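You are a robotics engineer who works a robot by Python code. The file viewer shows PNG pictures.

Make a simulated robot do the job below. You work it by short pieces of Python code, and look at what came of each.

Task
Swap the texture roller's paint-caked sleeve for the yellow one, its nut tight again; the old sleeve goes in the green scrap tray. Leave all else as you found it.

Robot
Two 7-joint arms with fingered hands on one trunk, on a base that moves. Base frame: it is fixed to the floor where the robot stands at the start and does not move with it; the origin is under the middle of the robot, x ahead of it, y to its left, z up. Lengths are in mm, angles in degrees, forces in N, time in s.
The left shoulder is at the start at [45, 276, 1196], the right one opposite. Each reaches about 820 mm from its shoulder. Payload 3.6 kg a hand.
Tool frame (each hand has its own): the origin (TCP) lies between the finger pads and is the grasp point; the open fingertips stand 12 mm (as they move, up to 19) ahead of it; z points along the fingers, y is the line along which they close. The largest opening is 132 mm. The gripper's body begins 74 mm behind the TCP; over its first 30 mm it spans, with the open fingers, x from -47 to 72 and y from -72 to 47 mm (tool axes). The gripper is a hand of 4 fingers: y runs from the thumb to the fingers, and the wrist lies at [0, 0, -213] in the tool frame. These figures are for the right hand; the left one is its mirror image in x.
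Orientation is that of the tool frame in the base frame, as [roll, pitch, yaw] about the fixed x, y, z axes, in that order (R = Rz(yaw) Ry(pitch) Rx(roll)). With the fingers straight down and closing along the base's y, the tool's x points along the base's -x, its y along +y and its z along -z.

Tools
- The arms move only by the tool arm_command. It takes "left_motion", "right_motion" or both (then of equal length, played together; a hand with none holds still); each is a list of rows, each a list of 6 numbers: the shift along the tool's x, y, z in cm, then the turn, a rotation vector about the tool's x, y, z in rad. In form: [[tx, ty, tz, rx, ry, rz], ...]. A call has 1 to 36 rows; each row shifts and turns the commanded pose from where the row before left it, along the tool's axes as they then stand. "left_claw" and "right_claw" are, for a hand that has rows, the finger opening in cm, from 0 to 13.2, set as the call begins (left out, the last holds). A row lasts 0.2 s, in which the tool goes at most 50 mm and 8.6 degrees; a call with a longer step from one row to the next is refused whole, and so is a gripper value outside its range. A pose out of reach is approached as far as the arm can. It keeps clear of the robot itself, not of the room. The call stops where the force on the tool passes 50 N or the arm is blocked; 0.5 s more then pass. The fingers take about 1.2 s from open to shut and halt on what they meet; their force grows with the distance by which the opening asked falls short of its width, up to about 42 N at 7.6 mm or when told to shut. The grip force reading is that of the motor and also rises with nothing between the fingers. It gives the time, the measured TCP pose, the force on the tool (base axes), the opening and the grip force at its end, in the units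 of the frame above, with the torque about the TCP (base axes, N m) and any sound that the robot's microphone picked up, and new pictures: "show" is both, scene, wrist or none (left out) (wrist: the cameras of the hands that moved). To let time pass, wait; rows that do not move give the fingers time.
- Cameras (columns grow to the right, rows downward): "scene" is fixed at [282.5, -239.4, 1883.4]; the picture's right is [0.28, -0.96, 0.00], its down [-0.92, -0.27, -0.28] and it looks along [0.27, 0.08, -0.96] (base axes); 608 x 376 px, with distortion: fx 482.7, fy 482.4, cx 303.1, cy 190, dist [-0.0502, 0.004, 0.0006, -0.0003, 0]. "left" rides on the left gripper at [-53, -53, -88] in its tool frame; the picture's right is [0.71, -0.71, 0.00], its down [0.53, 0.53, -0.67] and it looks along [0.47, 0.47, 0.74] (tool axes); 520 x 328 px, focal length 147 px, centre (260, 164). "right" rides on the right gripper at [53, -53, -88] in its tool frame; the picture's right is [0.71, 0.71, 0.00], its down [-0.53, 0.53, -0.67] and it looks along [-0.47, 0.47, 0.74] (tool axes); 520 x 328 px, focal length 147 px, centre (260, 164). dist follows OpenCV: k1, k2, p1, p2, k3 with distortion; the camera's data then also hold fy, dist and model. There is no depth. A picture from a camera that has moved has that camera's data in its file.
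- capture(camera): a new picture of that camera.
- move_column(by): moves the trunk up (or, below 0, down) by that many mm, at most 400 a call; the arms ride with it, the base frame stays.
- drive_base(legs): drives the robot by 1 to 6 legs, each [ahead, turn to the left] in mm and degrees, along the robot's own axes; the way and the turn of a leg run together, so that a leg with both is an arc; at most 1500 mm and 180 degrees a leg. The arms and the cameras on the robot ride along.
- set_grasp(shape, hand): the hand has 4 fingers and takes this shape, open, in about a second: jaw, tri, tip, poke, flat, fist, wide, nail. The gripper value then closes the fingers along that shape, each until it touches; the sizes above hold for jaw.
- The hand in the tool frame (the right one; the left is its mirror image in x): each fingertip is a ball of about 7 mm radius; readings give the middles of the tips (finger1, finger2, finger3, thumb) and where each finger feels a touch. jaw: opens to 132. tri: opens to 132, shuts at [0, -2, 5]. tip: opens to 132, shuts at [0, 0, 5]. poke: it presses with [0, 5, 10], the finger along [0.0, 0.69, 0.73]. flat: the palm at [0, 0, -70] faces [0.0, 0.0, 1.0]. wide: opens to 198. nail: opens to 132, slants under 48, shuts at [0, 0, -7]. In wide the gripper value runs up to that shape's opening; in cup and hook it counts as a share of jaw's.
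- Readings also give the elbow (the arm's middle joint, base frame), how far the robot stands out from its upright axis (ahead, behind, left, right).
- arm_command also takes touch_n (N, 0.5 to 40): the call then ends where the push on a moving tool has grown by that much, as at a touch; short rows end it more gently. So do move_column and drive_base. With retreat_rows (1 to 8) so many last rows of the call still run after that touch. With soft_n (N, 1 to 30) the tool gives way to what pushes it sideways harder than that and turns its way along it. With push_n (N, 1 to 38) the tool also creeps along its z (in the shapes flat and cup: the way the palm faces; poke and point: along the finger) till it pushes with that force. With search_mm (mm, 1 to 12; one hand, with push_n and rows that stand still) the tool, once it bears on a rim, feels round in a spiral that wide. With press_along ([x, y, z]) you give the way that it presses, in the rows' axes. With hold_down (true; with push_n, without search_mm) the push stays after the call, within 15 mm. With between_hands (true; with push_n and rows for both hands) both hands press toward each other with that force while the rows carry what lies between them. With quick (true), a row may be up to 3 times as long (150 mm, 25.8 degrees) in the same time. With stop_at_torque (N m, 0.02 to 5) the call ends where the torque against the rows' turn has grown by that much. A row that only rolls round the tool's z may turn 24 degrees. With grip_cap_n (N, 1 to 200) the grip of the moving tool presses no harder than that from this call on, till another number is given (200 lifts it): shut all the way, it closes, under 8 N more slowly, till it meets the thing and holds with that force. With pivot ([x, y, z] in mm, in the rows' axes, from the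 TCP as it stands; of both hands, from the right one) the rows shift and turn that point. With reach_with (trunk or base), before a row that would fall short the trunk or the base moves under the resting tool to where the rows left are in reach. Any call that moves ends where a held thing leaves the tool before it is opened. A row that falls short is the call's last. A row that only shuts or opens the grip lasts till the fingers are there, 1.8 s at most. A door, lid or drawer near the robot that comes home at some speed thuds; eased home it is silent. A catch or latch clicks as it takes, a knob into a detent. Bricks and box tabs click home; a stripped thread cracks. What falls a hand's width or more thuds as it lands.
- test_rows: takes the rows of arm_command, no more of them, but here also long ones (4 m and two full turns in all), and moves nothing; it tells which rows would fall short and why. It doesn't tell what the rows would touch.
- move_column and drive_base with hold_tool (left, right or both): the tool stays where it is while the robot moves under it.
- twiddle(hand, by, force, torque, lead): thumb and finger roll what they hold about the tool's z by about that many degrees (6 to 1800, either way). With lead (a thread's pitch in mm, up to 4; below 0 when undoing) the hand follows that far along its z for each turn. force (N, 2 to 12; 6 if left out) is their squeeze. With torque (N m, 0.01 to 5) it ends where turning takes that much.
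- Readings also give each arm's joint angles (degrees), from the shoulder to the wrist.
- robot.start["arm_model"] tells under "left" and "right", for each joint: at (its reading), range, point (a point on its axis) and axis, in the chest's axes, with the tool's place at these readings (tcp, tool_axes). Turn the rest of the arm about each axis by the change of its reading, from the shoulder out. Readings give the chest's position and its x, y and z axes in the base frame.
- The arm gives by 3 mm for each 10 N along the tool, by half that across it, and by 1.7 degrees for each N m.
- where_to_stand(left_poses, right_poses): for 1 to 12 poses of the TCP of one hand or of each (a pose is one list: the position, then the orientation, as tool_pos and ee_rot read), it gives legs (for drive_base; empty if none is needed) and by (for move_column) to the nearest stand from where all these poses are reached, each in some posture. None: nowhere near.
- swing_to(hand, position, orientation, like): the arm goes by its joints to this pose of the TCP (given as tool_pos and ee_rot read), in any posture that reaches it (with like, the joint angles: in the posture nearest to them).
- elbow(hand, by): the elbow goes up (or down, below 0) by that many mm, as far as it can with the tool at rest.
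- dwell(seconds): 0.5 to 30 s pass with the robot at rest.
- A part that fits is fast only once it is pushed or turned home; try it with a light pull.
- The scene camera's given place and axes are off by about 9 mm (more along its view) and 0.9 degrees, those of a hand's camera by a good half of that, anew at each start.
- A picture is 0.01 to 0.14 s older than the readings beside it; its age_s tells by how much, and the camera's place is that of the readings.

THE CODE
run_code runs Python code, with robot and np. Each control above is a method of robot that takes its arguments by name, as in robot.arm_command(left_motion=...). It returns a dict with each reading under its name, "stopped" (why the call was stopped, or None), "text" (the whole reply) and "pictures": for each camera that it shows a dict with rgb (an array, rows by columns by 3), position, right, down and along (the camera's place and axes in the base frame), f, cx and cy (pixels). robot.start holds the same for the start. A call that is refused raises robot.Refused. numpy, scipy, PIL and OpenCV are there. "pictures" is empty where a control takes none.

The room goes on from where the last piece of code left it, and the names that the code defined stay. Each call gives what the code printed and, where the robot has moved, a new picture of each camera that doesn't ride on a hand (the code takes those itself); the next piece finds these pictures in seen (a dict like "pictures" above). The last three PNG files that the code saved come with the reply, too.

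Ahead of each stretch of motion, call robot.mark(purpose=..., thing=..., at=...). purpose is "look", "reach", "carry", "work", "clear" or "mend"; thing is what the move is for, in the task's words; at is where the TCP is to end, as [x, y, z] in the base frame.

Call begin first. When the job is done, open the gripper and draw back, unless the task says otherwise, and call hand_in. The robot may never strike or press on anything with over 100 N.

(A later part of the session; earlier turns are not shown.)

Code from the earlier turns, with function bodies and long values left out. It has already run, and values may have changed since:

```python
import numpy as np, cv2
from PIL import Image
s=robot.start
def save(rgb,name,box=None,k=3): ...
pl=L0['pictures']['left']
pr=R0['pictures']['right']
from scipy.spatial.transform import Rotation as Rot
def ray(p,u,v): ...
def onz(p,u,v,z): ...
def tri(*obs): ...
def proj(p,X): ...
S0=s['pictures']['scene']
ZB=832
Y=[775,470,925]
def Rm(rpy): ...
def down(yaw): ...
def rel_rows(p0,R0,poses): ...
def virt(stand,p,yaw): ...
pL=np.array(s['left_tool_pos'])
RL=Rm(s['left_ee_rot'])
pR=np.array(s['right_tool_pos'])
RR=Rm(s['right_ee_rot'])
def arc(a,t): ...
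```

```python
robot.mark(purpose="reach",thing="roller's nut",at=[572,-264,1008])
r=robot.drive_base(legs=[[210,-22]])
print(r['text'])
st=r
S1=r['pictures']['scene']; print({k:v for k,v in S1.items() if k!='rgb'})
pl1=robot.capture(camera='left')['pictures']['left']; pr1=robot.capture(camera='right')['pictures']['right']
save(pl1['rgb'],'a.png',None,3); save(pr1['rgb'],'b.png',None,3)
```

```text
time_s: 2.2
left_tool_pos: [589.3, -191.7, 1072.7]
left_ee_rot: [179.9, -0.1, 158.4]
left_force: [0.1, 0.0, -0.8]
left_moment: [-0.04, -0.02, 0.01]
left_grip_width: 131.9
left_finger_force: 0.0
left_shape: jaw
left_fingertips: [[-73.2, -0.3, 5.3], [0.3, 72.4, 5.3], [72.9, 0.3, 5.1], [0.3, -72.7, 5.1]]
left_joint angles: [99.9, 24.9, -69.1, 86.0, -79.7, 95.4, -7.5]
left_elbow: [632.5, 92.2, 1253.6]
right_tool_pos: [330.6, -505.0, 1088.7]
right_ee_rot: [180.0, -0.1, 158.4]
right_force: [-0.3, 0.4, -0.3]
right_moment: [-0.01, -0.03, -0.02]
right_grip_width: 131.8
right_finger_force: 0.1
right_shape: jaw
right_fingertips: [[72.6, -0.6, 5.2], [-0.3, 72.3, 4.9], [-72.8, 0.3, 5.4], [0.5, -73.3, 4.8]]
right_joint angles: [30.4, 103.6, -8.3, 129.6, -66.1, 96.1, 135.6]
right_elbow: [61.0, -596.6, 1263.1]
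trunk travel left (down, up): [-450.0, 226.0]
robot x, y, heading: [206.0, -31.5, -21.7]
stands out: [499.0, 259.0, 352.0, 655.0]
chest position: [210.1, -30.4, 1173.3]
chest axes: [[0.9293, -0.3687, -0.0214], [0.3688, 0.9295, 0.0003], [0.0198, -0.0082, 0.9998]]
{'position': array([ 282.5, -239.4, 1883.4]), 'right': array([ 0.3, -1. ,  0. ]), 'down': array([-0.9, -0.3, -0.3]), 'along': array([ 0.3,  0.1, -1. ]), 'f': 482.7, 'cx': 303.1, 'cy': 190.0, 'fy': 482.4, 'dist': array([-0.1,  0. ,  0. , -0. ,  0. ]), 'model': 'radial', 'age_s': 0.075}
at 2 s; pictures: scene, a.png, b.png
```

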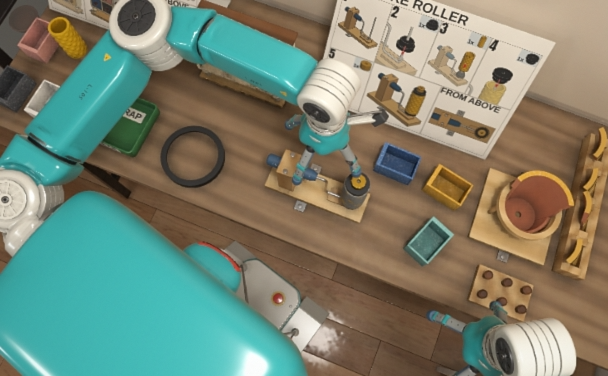

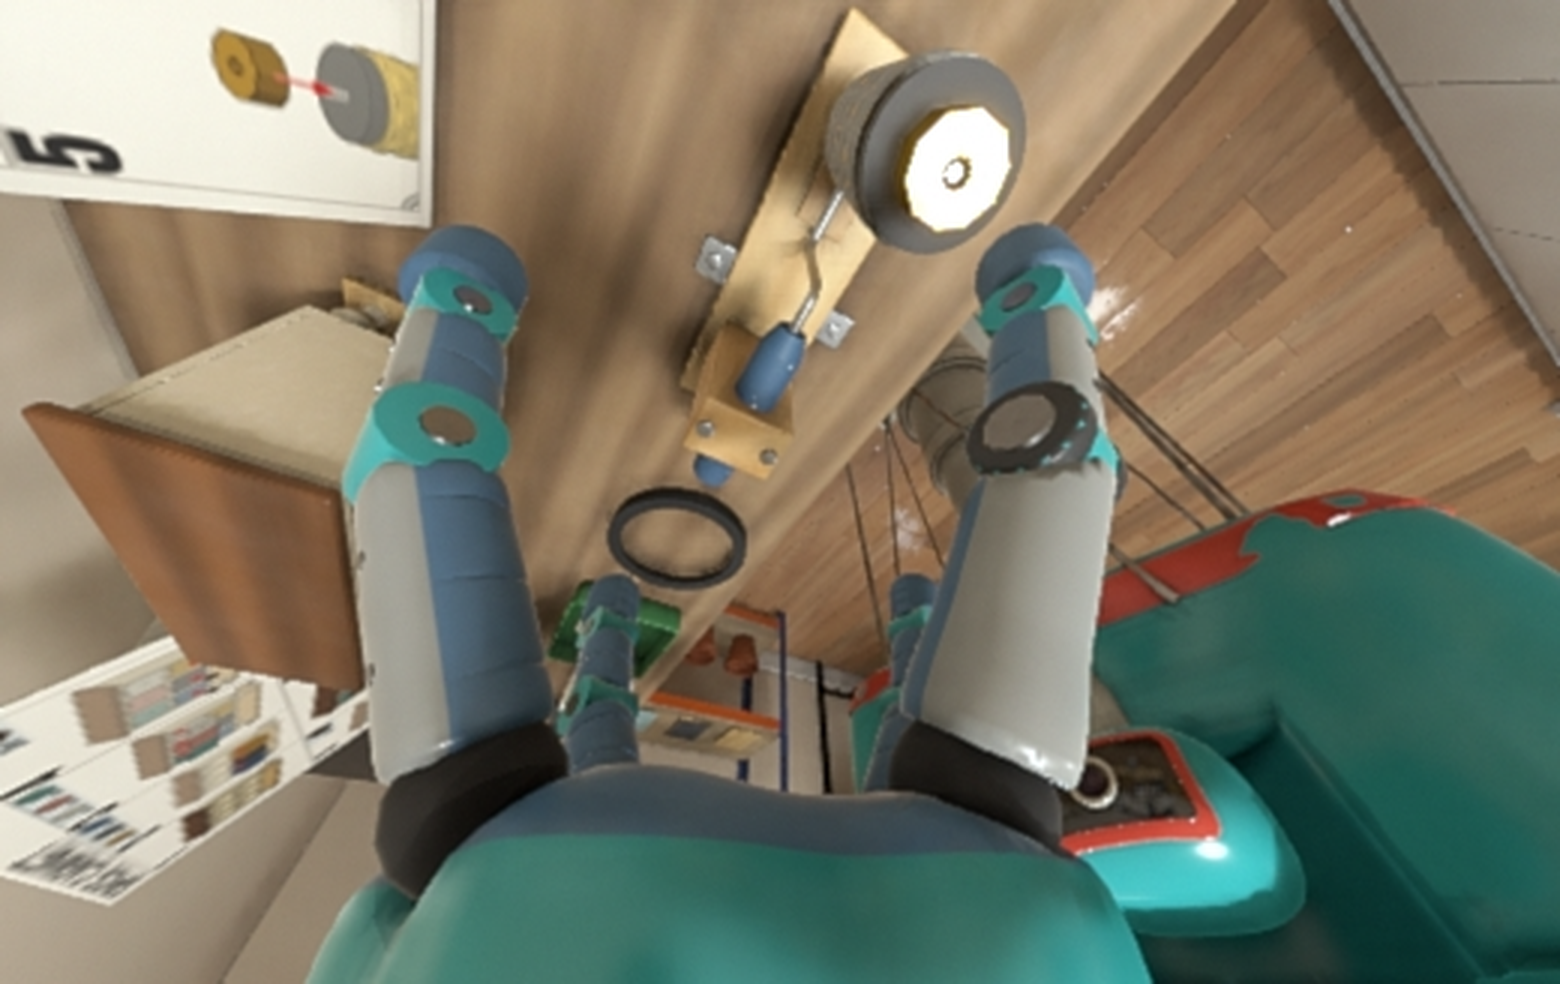

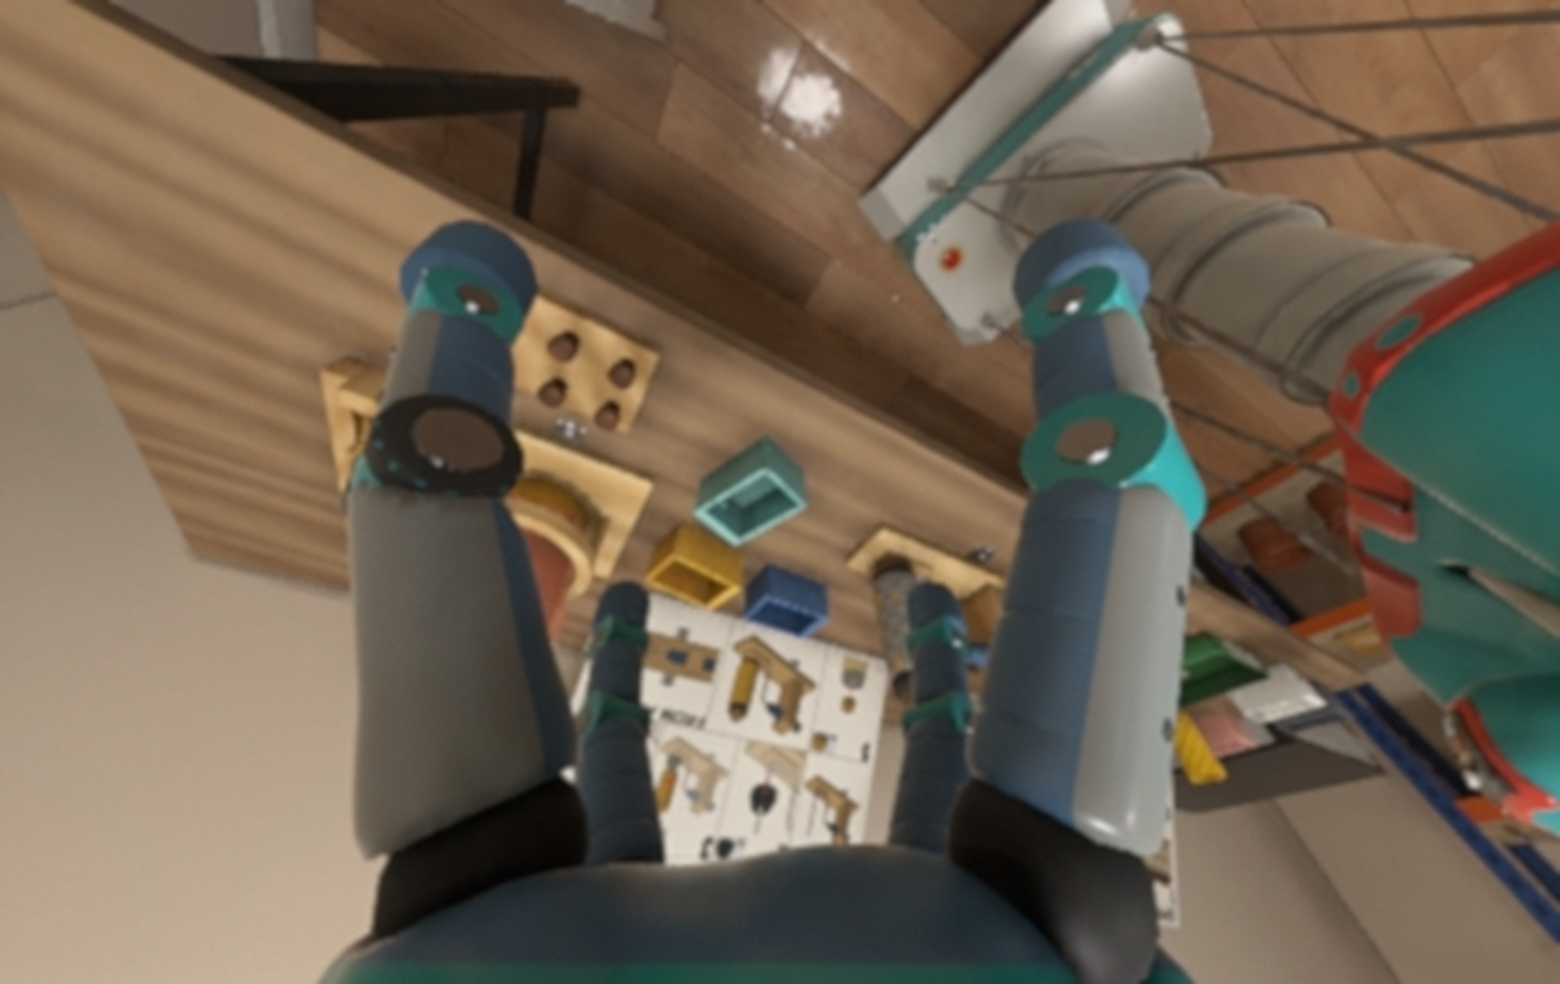

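```python
def show(p,name,box,k,pts=None,grid=10):
    im=Image.fromarray(p['rgb']).crop(box); im=im.resize((int(im.width*k),int(im.height*k)),Image.BICUBIC)
    a=np.array(im)
    if grid:
        for u in range((box[0]//grid+1)*grid,box[2],grid):
            x=int((u-box[0])*k); cv2.line(a,(x,0),(x,8),(255,0,255),1); cv2.putText(a,str(u),(x-14,22),0,0.45,(255,0,255),1)
        for v in range((box[1]//grid+1)*grid,box[3],grid):
            y=int((v-box[1])*k); cv2.line(a,(0,y),(8,y),(255,0,255),1); cv2.putText(a,str(v),(10,y+5),0,0.45,(255,0,255),1)
    if pts is not None:
        for X,col in pts:
            for u,v in proj(p,X):
                if abs(u)<1e4 and abs(v)<1e4: cv2.circle(a,(int((u-box[0])*k),int((v-box[1])*k)),2,col,-1)
    Image.fromarray(a).save(name)
def circ(c,r,n=36):
    t=np.linspace(0,2*np.pi,n,endpoint=False); return np.array(c,float)+r*np.stack([np.cos(t),np.sin(t),0*t],1)
def tips(r,h):
    return np.array(r[h+'_tool_pos'])+Rm(r[h+'_ee_rot']).apply(np.array(r[h+'_fingertips']))
show(pl1,'a.png',(220,0,360,170),8,[(tips(st,'left'),(255,0,0))])
show(S1,'b.png',(255,95,400,230),9,[(tips(st,'left'),(255,0,0))])
show(S0,'c.png',(255,135,385,230),11)
print(tri((S0,358.9,181.2),(pl1,957/3,173/3)))
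print(tri((S0,300,206.4),(pl1,835/3,328/3)),tri((S0,250+526/8,130+314/8),(pl1,716/3,260/3)))
print(tri((S0,250+283/8,130+331/8),(pl1,769/3,457/3)),tri((S0,250+341/8,130+201/8),(pl1,706/3,429/3)))
```

```text
(array([ 572. , -265.2, 1018.3]), array([0.6, 0.6]))
(array([ 535.5, -160.6,  845.2]), array([2.3, 2.3])) (array([ 628.2, -170.1,  847. ]), array([2.1, 2.1]))
(array([ 567.6, -120.3,  964.9]), array([1.5, 1.5])) (array([ 605.2, -124. ,  964.2]), array([1.3, 1.3]))
at 2 s; pictures: a.png, b.png, c.png
```

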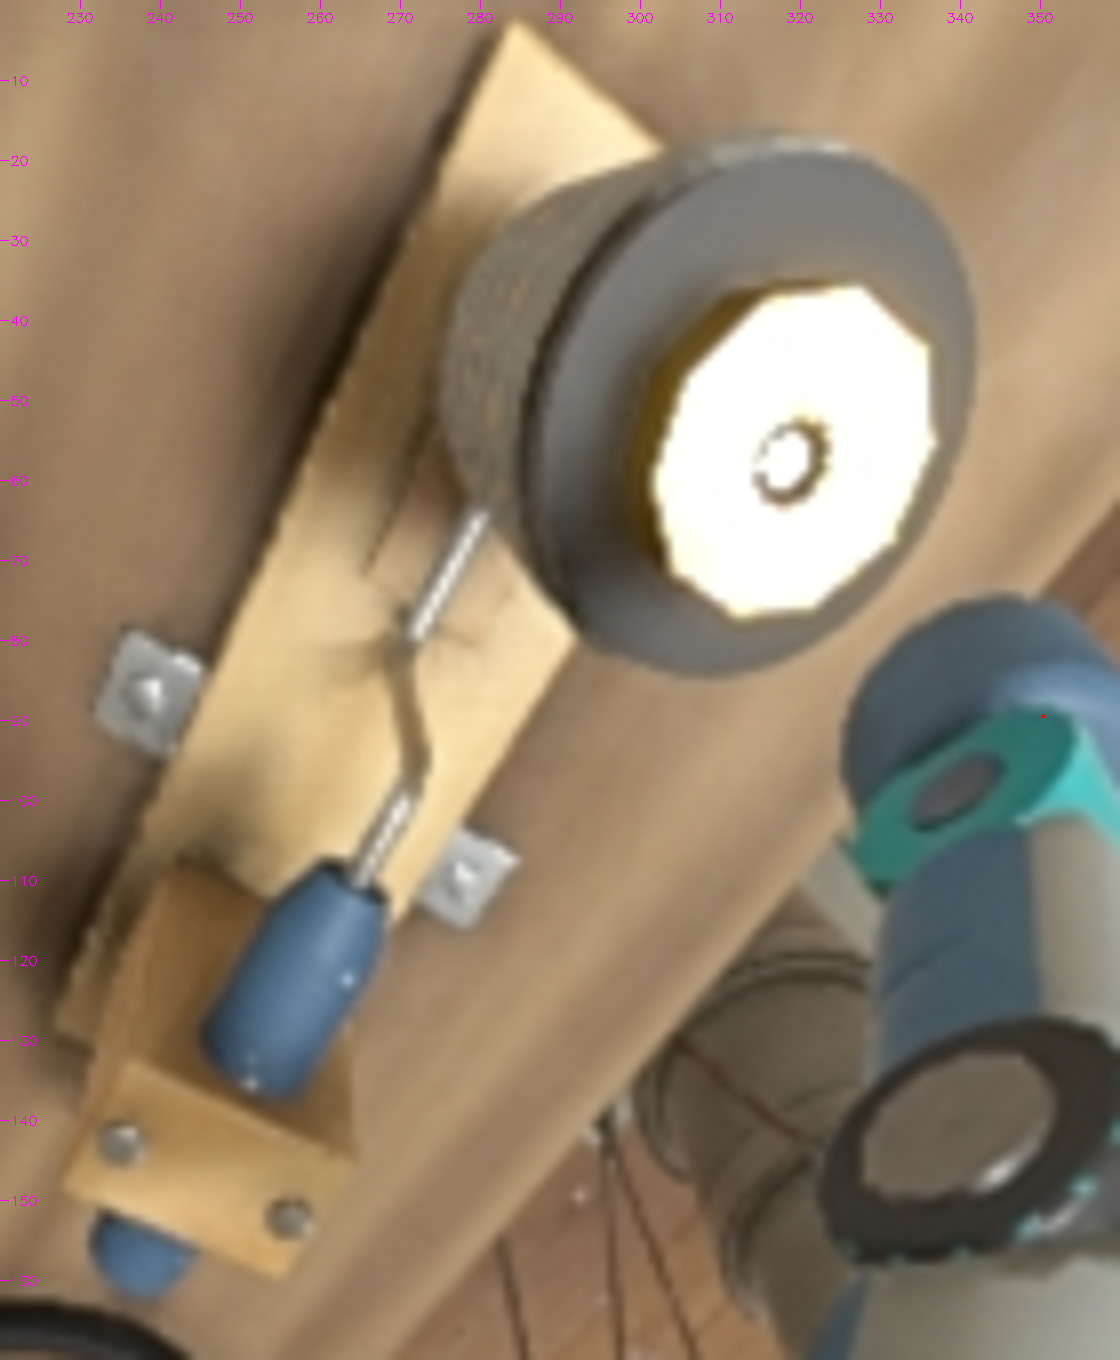

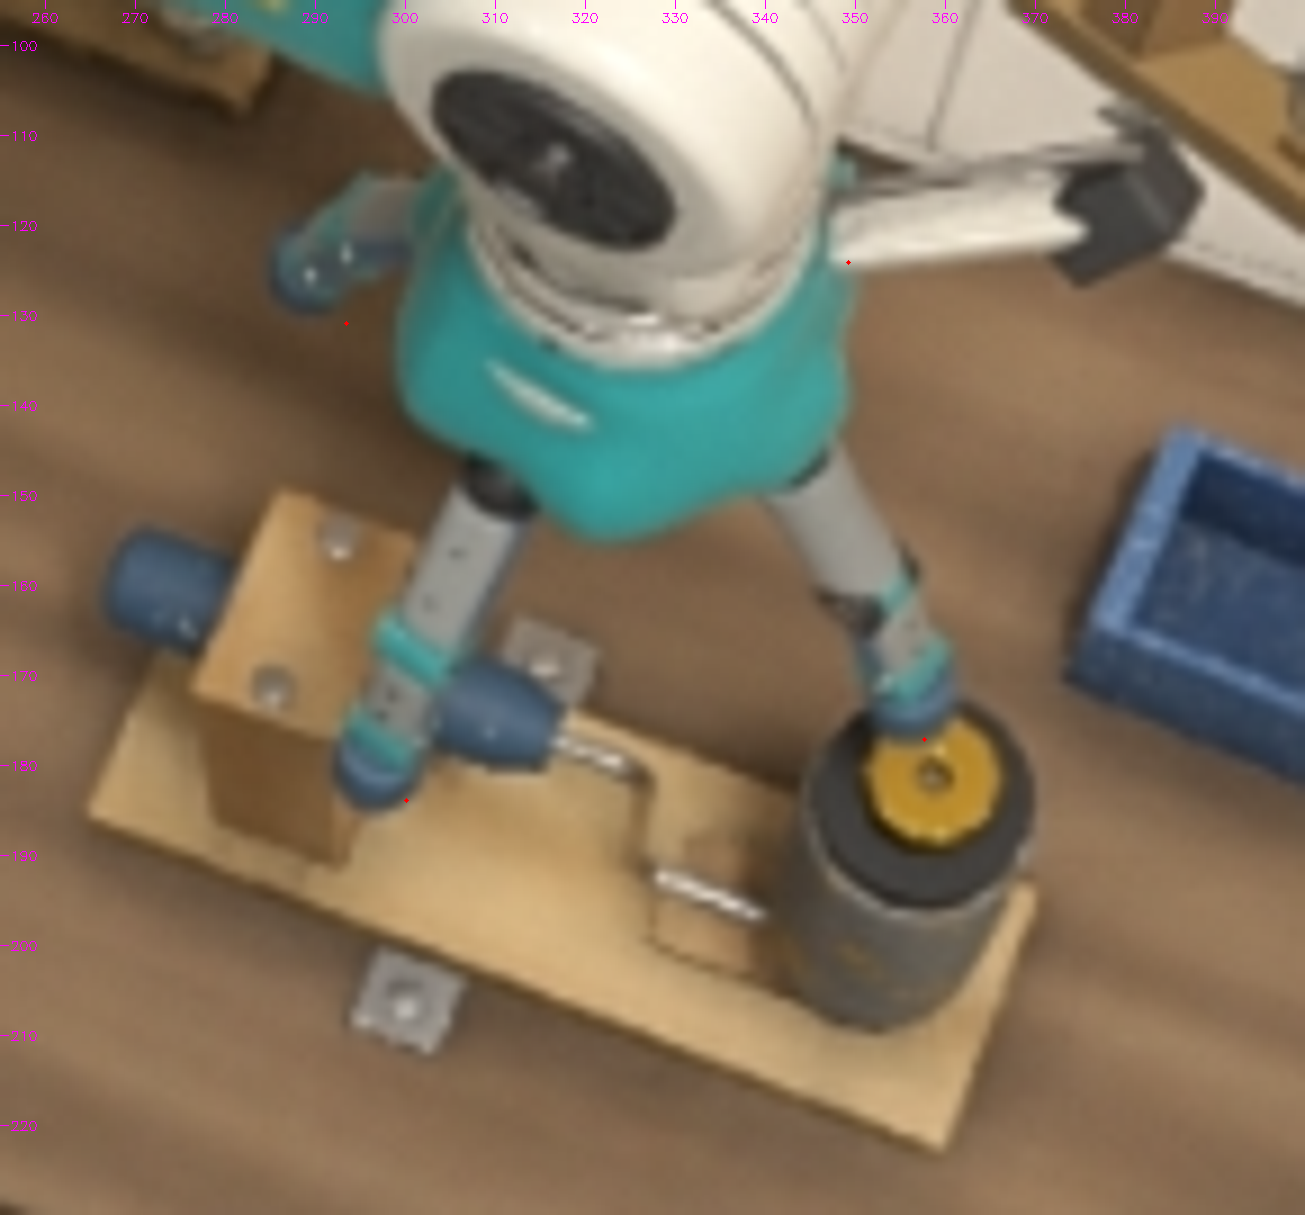

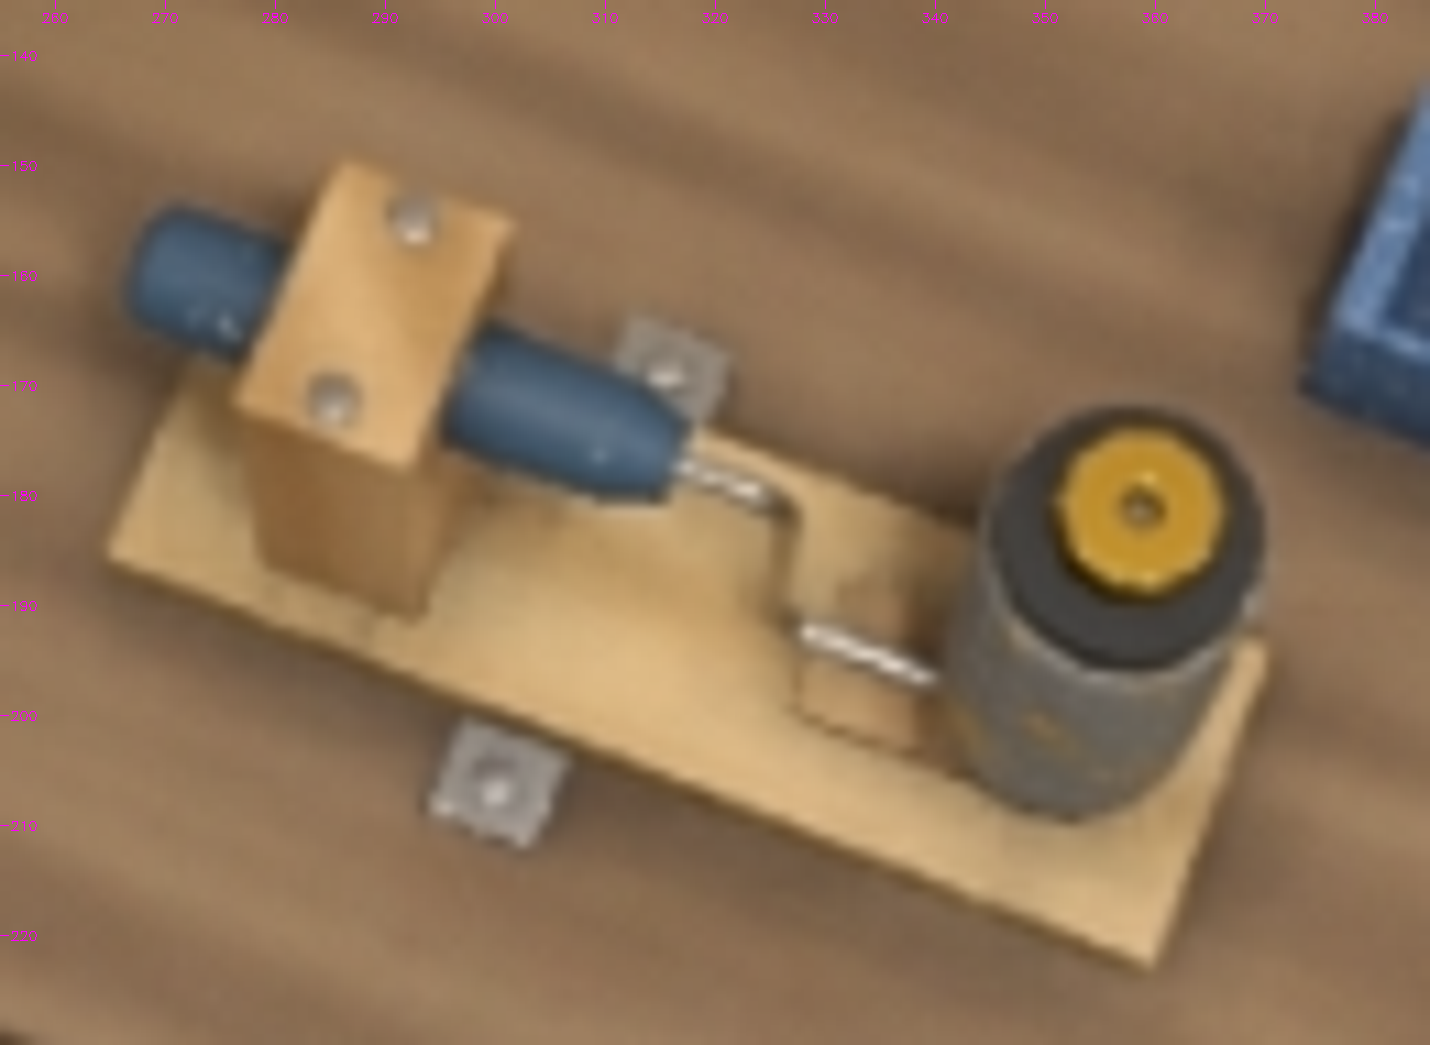

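```python
from scipy.optimize import least_squares
def mk(p,kind,r=None):
    q=dict(p); q['kind']=kind; return q
V={'S':mk(S0,'scene'),'L0':mk(pl,'left'),'L1':mk(pl1,'left'),'R0':mk(pr,'right'),'R1':mk(pr1,'right')}
CAL={'scene':np.zeros(6),'left':np.zeros(6),'right':np.zeros(6)}
def cor(p,kind=None,cal=None):
    kind=kind or p['kind']; c=(cal or CAL)[kind]
    B=np.stack([p['right'],p['down'],p['along']],1)
    U,_,Vt=np.linalg.svd(B); B=U@Vt
    q=dict(p); q['position']=np.array(p['position'])+B@c[:3]
    B2=B@Rot.from_rotvec(np.radians(c[3:])).as_matrix()
    q['right'],q['down'],q['along']=B2.T; return q
OBS={
'rod':{'S':(358.7,181.2),'L1':(318.6,57.7)},
'clipF':{'S':(300,206.9),'L1':(277.9,109.7),'R0':(258.6,187.2),'R1':(327.3,184.3)},
'clipB':{'S':(315.6,169.0),'L1':(238.8,86.3)},
'scrF':{'S':(285.4,171.4),'L1':(256.3,152.2)},
'scrB':{'S':(292.6,155),'L1':(235,142.8)},
'bBR':{'S':(370.2,193.9),'L1':(284.5,2.3),'R0':(213.3,180),'R1':(282,188.7)},
'bFR':{'S':(359.8,222.7),'R0':(227.4,169.4),'R1':(294,175.7)},
'bFL':{'S':(264.5,185.2),'R0':(270.9,202.2)},
'pFR':{'S':(292,177.5),'L1':(264.3,145)},
'pFL':{'S':(276.5,171.5),'L1':(255.3,159.6)},
'pBL':{'S':(286.3,149.5),'L1':(228,148.3)},
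'pBR':{'S':(301.8,155.3),'L1':(235.5,132.3)},
'poster':{'S':(817/2.6,252/2.6),'L1':(433/3,226/3)},
'labBL':{'S':(790/7,706/7),'L0':(623/8,50+566/8)},
'labFL':{'S':(752/7,768/7),'L0':(737/8,50+634/8)},
'whiteB':{'S':(513/7,685/7),'L0':(668/8,50+793/8)},
'whiteT':{'S':(441/7,608/7),'L0':(526/8,50+884/8)},
'clipP':{'S':(1306/2.6,665/2.6),'R0':(302/3,275/3),'R1':(571/3,430/3)},
'potFL':{'S':(1219/2.6,615/2.6),'R1':(653/3,483/3)},
'knobFL':{'S':(1218/2.6,779/2.6),'R0':(440/3,213/3),'R1':(659/3,354/3)},
'knobBR':{'S':(1386/2.6,742/2.6),'R0':(140/3,128/3)},
'roof':{'S':(773/2.6,90/2.6),'L1':(23/3,408/3)},
}
del OBS['knobBR']
tL0=tips(s,'left');tR0=tips(s,'right');tL1=tips(st,'left');tR1=tips(st,'right')
KNOWN=[('S',tL1[2],(296.5,180.5)),('S',tL1[3],(356.3,173.0)),('S',tL1[1],(289.2,125.5)),('S',tL0[2],(178,251.5)),('S',tL0[3],(235,222.7)),('S',tR0[2],(410,304)),('S',tR0[1],(354,337.7))]
def BA(verbose=True):
    names=list(OBS)
    X0=np.array([tri(*[(V[v],*uv) for v,uv in OBS[n].items()])[0] for n in names])
    def res(x):
        cal={'scene':x[:6],'left':x[6:12],'right':x[12:18]}
        C={v:cor(V[v],cal=cal) for v in V}
        out=[x[:3]/[5,5,9],x[3:6]/.6,x[6:9]/3,x[9:12]/.35,x[12:15]/3,x[15:18]/.35]
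        P=x[18:].reshape(-1,3)
        for n,X in zip(names,P):
            for v,uv in OBS[n].items(): out.append((proj(C[v],X)[0]-uv)/0.6)
        for v,X,uv in KNOWN: out.append((proj(C[v],X)[0]-uv)/0.8)
        return np.concatenate(out)
    so=least_squares(res,np.r_[np.zeros(18),X0.ravel()],loss='soft_l1')
    x=so.x
    CAL.update(scene=x[:6],left=x[6:12],right=x[12:18])
    P=dict(zip(names,x[18:].reshape(-1,3)))
    if verbose:
        print({k:np.round(v,2).tolist() for k,v in CAL.items()})
        for n in names: print(n,P[n],{v:np.round(proj(cor(V[v]),P[n])[0]-uv,1).tolist() for v,uv in OBS[n].items()})
        for v,X,uv in KNOWN: print(v,proj(cor(V[v]),X)[0]-uv)
    return P
P=BA()
show(cor(V['L1']),'a.png',(100,50,400,260),5,[(tips(st,'left'),(255,0,0))])
show(cor(V['R1']),'b.png',(100,50,400,260),5,[(tips(st,'right'),(255,0,0))])
```

```text
{'scene': [-0.7, -0.33, 11.52, -0.53, 0.36, 0.12], 'left': [7.71, -0.55, 0.05, 0.2, 0.01, -0.11], 'right': [-1.68, -0.23, 2.98, -0.07, 0.21, 0.0]}
rod [ 565.2 -269.6 1016.2] {'S': [-0.2, -0.0], 'L1': [0.0, -0.0]}
clipF [ 528.6 -166.6  845.2] {'S': [-0.1, -0.2], 'L1': [0.2, -0.0], 'R0': [0.1, -0.4], 'R1': [-0.2, 0.2]}
clipB [ 621.  -176.9  847.2] {'S': [0.1, 0.2], 'L1': [-0.1, 0.1]}
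scrF [ 560.9 -127.8  966.6] {'S': [-0.0, -0.0], 'L1': [0.0, -0.0]}
scrB [ 598.3 -131.5  966.4] {'S': [-0.1, -0.2], 'L1': [0.2, -0.1]}
bBR [ 595.4 -306.9  858.7] {'S': [-0.1, -0.0], 'L1': [-0.0, 0.0], 'R0': [-0.6, -0.2], 'R1': [0.3, 0.1]}
bFR [ 528.  -301.1  854.9] {'S': [-0.0, -0.1], 'R0': [-0.2, -0.3], 'R1': [0.4, 0.1]}
bFL [551.  -79.4 856.5] {'S': [-0.0, 0.0], 'R0': [-0.1, 0.0]}
pFR [ 553.6 -143.4  962.5] {'S': [0.0, 0.0], 'L1': [-0.0, 0.0]}
pFL [ 556.  -111.   965.1] {'S': [0.1, 0.1], 'L1': [-0.1, 0.1]}
pBL [ 605.7 -116.3  966.1] {'S': [-0.0, -0.0], 'L1': [0.0, -0.0]}
pBR [ 603.  -149.1  965.8] {'S': [-0.1, -0.3], 'L1': [0.2, -0.1]}
poster [ 785.2 -126.7  852.2] {'S': [-0.3, 1.5], 'L1': [-0.5, -0.1]}
labBL [652.6 325.1 848.5] {'S': [0.2, -0.3], 'L0': [0.1, 0.2]}
labFL [627.1 329.2 847.8] {'S': [-0.1, 0.1], 'L0': [-0.1, -0.1]}
whiteB [635.  422.1 844.5] {'S': [-0.0, 0.0], 'L0': [-0.0, -0.0]}
whiteT [638.7 429.5 886.8] {'S': [-0.2, 0.4], 'L0': [-0.2, -0.2]}
clipP [ 545.4 -618.8  839.5] {'S': [0.3, 0.3], 'R0': [0.6, 0.0], 'R1': [-0.6, 0.5]}
potFL [ 563.7 -535.5  853. ] {'S': [0.1, -0.0], 'R1': [0.1, -0.0]}
knobFL [ 432.6 -560.8  849.9] {'S': [-0.0, -0.0], 'R0': [-0.2, 0.5], 'R1': [0.1, -1.0]}
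roof [ 834.6  -75.7 1018.9] {'S': [1.2, -0.6], 'L1': [0.2, 0.1]}
S [ 1.  -0.9]
S [-0.5 -0.4]
S [1.3 0.3]
S [1.  0.8]
S [-1.2  0.6]
S [-1.4  0.3]
S [-0.1 -0.9]
at 2 s; pictures: a.png, b.png
```

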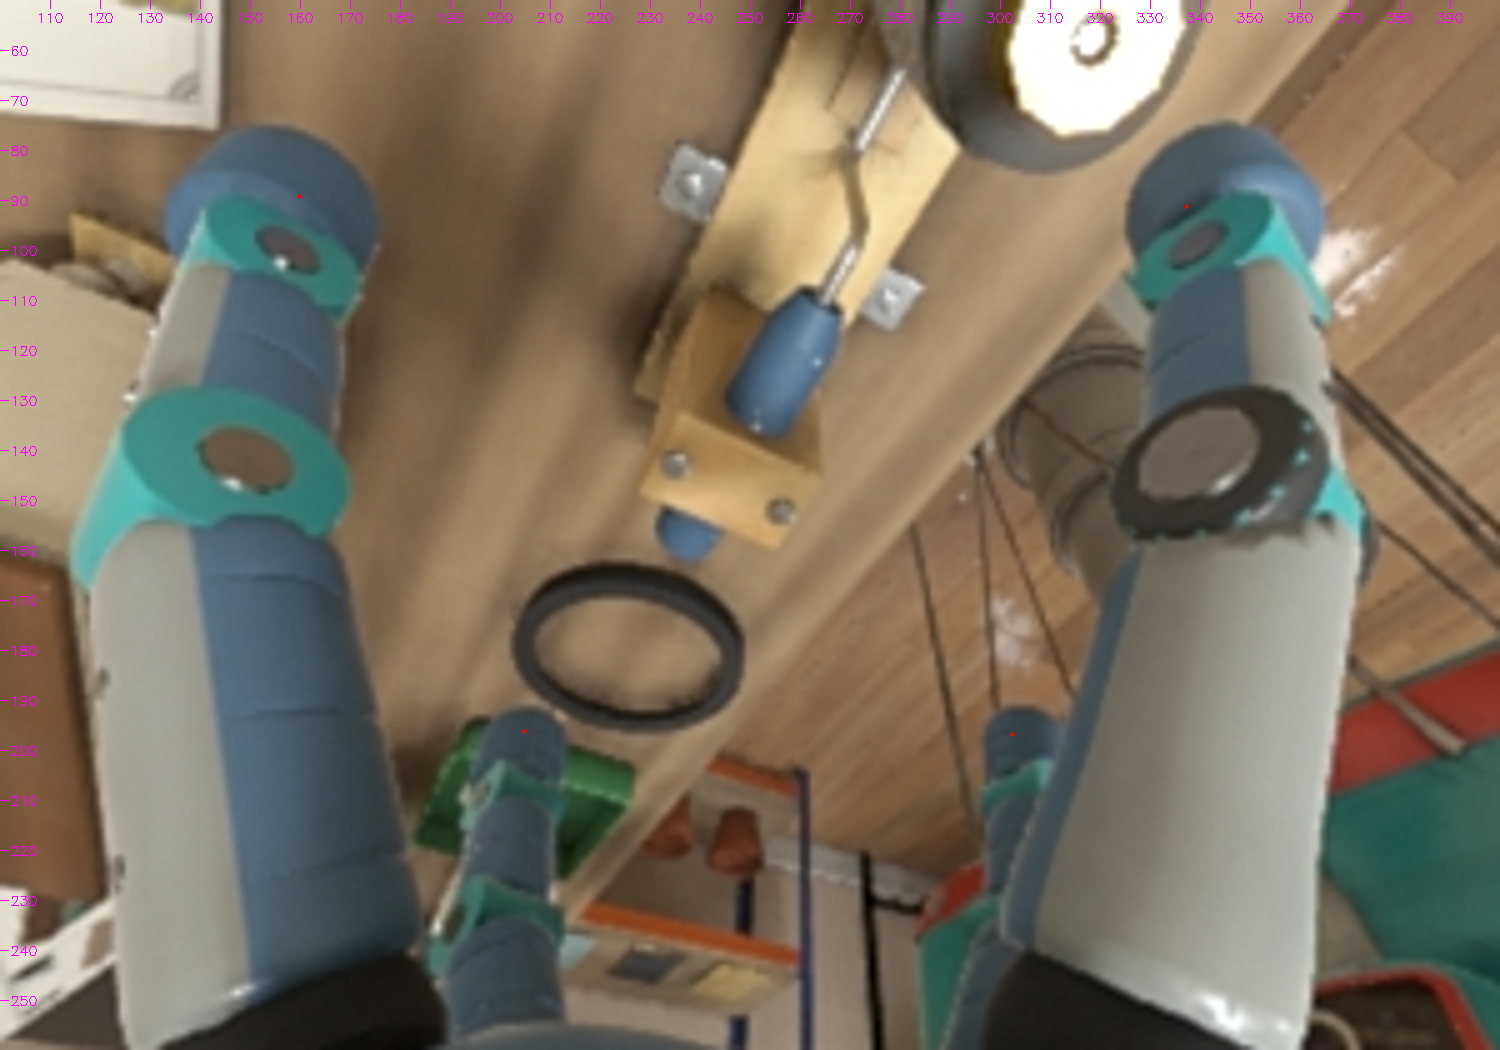

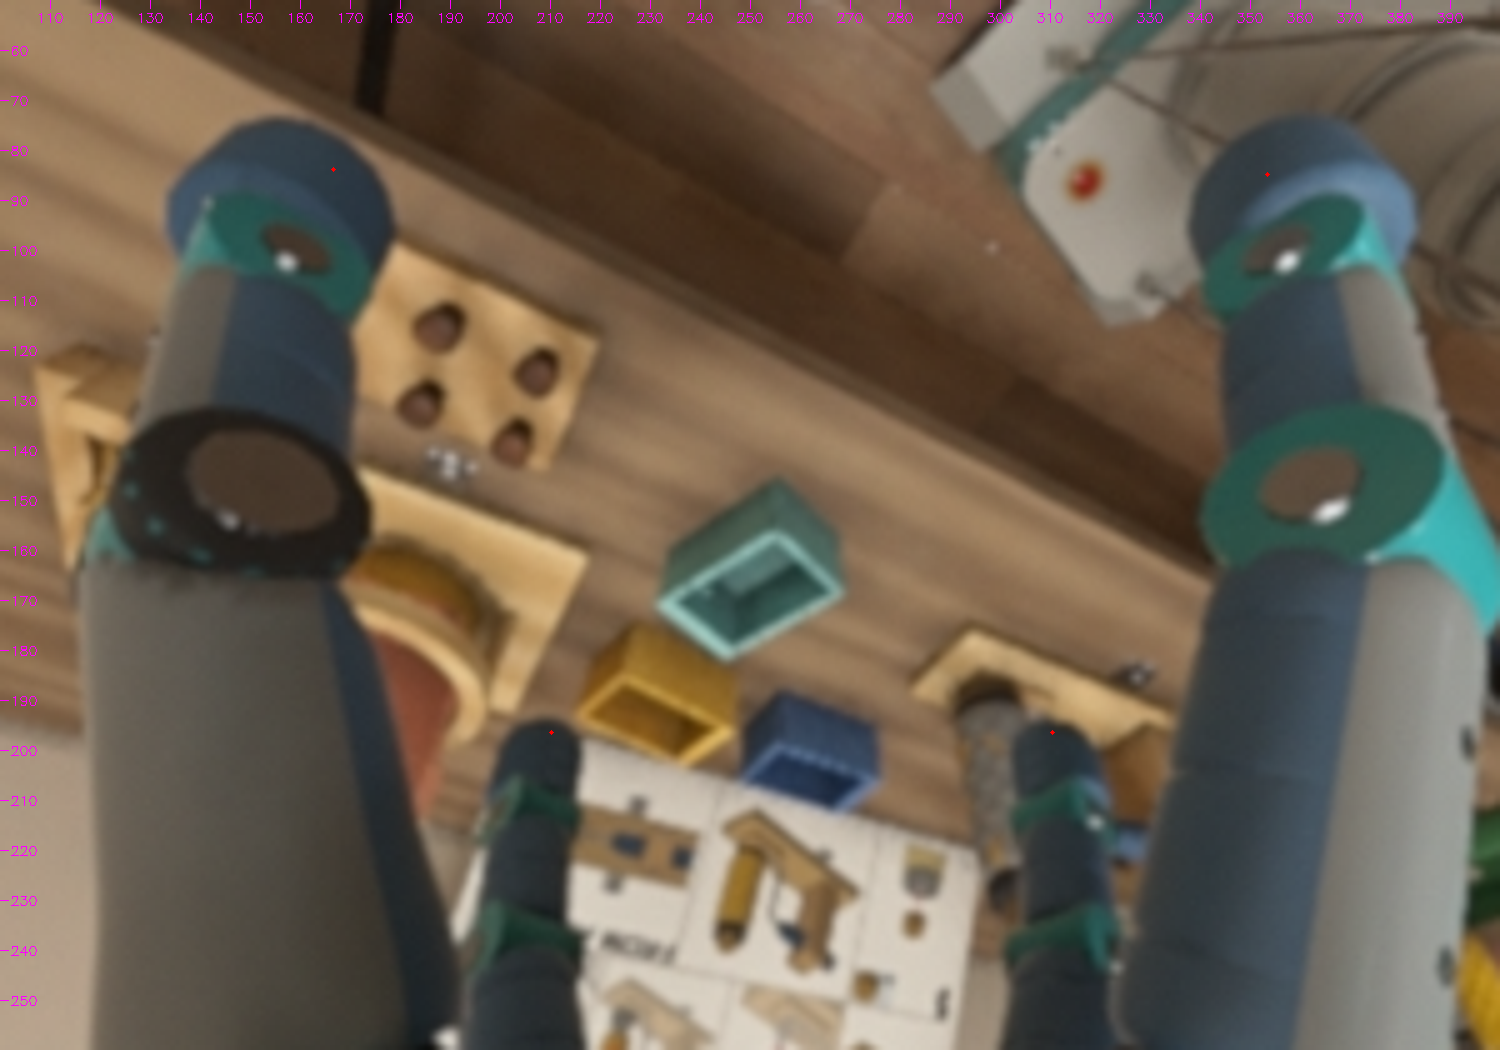

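```python
def pose(r,h): return np.array(r[h+'_tool_pos'],float),Rm(r[h+'_ee_rot'])
def curve(pts,rad=40,m=400):
    pts=[np.array(p,float) for p in pts]; out=[pts[0]]
    for i in range(1,len(pts)-1):
        a,b,c=pts[i-1],pts[i],pts[i+1]
        la,lc=np.linalg.norm(b-a),np.linalg.norm(c-b)
        rr=rad[i-1] if hasattr(rad,'__len__') else rad
        ra=min(rr,la*(0.5 if i>1 else 1.0)); rc=min(rr,lc*(0.5 if i<len(pts)-2 else 1.0))
        p0=b+(a-b)/la*ra; p2=b+(c-b)/lc*rc
        for t in np.linspace(0,1,20): out.append((1-t)**2*p0+2*t*(1-t)*b+t*t*p2)
    out.append(pts[-1]); out=np.array(out)
    d=np.r_[0,np.cumsum(np.linalg.norm(np.diff(out,axis=0),axis=1))]
    return out,d
def prof(n,ramp=2.5):
    i=np.arange(n)+.5; w=np.minimum(1,np.minimum(i,n-i)/ramp); return np.cumsum(w)/w.sum()
def plan(p0,R0,way,R1=None,step=40,n=None,rad=40,rspan=(0,1)):
    out,d=curve([p0]+list(way),rad); R1=R0 if R1 is None else R1
    rv=(R0.inv()*R1).as_rotvec(); ang=np.degrees(np.linalg.norm(rv))
    if n is None:
        n=1
        while True:
            f=np.diff(np.r_[0,prof(n)]).max()
            if f*d[-1]<=step and f*ang/(rspan[1]-rspan[0])<=8: break
            n+=1
    poses=[]
    for f in prof(n):
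        q=np.array([np.interp(f*d[-1],d,out[:,k]) for k in range(3)])
        g=np.clip((f-rspan[0])/(rspan[1]-rspan[0]),0,1)
        poses.append((q,R0*Rot.from_rotvec(rv*g)))
    return rel_rows(p0,R0,poses)
def brief(r,hs=('left','right')):
    print('t',r['time_s'],'stopped:',r['stopped'])
    for h in hs:
        print(' ',h,r[h+'_tool_pos'],r[h+'_ee_rot'],'F',r[h+'_force'],'M',r[h+'_moment'],'w',r[h+'_grip_width'],'g',r[h+'_finger_force'])
        print('    tips',r[h+'_fingertips'],'j',r[h+'_joint angles'])
    base=set(s.keys())
    for k in r:
        if k not in base: print('   ',k,':',r[k])
robot.mark(purpose="reach",thing="roller's nut",at=[566,-269,1012])
st=robot.set_grasp(shape='tip',hand='right'); brief(st,['right'])
rr=plan(*pose(st,'right'),[[566,-269,1062]],down(170))
lr=plan(*pose(st,'left'),[[585,10,1080]],down(158.4),n=len(rr))
print(len(rr)); print(robot.test_rows(left_motion=lr,right_motion=rr)['text'])
```

```text
t 3.1 stopped: None
  right [330.4, -503.4, 1088.7] [180.0, -0.1, 158.4] F [-0.1, 0.9, 0.4] M [-0.02, 0.0, -0.01] w 131.9 g 0.0
    tips [[95.9, 0.5, -8.9], [-0.3, 72.3, 4.9], [-94.8, 0.2, -8.6], [0.5, -73.3, 4.8]] j [30.1, 103.7, -8.2, 129.6, -66.2, 95.9, 135.5]
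11
every row is in reach
left fingertips at the last pose, as now bent (base frame): [[654.0, -16.0, 1076.0], [613.0, 78.0, 1076.0], [518.0, 37.0, 1076.0], [559.0, -57.0, 1076.0]]
right fingertips at the last pose, as now bent (base frame): [[472.0, -253.0, 1073.0], [578.0, -198.0, 1059.0], [659.0, -286.0, 1073.0], [553.0, -341.0, 1059.0]]
at 3 s; pictures: scene
```

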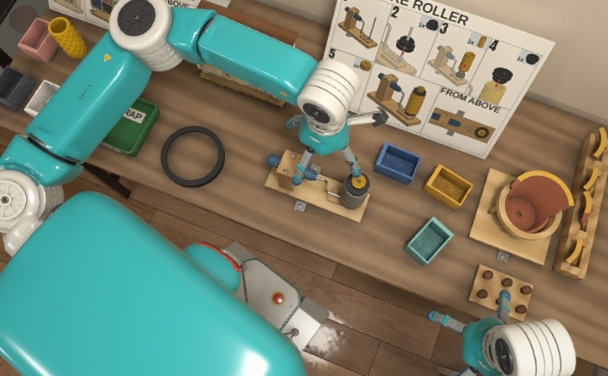

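```python
st=robot.arm_command(left_motion=lr,right_motion=rr,left_claw=7.6,right_claw=5.2,show='both'); brief(st)
V['R2']=mk(st['pictures']['right'],'right'); V['L2']=mk(st['pictures']['left'],'left'); S2=mk(st['pictures']['scene'],'scene'); st2=st
show(cor(V['R2']),'a.png',(0,0,520,328),3,[(tips(st,'right'),(255,0,0)),(P['rod'],(0,255,0))],grid=20)
show(cor(V['R2']),'b.png',(180,40,340,200),8,[(tips(st,'right'),(255,0,0)),(P['rod'],(0,255,0))])
show(cor(V['L2']),'c.png',(0,0,520,328),3,[(tips(st,'left'),(255,0,0))],grid=20)
```

```text
t 6.4 stopped: None
  left [585.8, 10.7, 1081.8] [179.9, -0.1, 158.4] F [0.1, -0.2, -0.6] M [-0.03, -0.01, 0.0] w 75.6 g 0.2
    tips [[-44.2, 0.1, 4.9], [0.2, 44.5, 5.0], [43.9, 0.6, 5.0], [0.0, -45.1, 6.3]] j [89.7, 60.5, -61.1, 125.6, -72.4, 95.9, -4.0]
  right [566.1, -269.7, 1064.5] [179.9, -0.1, 169.9] F [0.1, 0.1, -0.1] M [0.01, 0.0, 0.0] w 51.1 g 0.0
    tips [[95.1, -0.1, -8.0], [-0.3, 32.1, 4.7], [-95.0, 0.1, -8.1], [0.3, -31.9, 5.3]] j [92.5, 41.0, -66.3, 100.0, -80.6, 96.7, 157.3]
    left joints allow a turn about the tool's z of : [170.0, -180.0]
    right joints allow a turn about the tool's z of : [10.0, -330.0]
at 6 s; pictures: scene, a.png, b.png, c.png
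```

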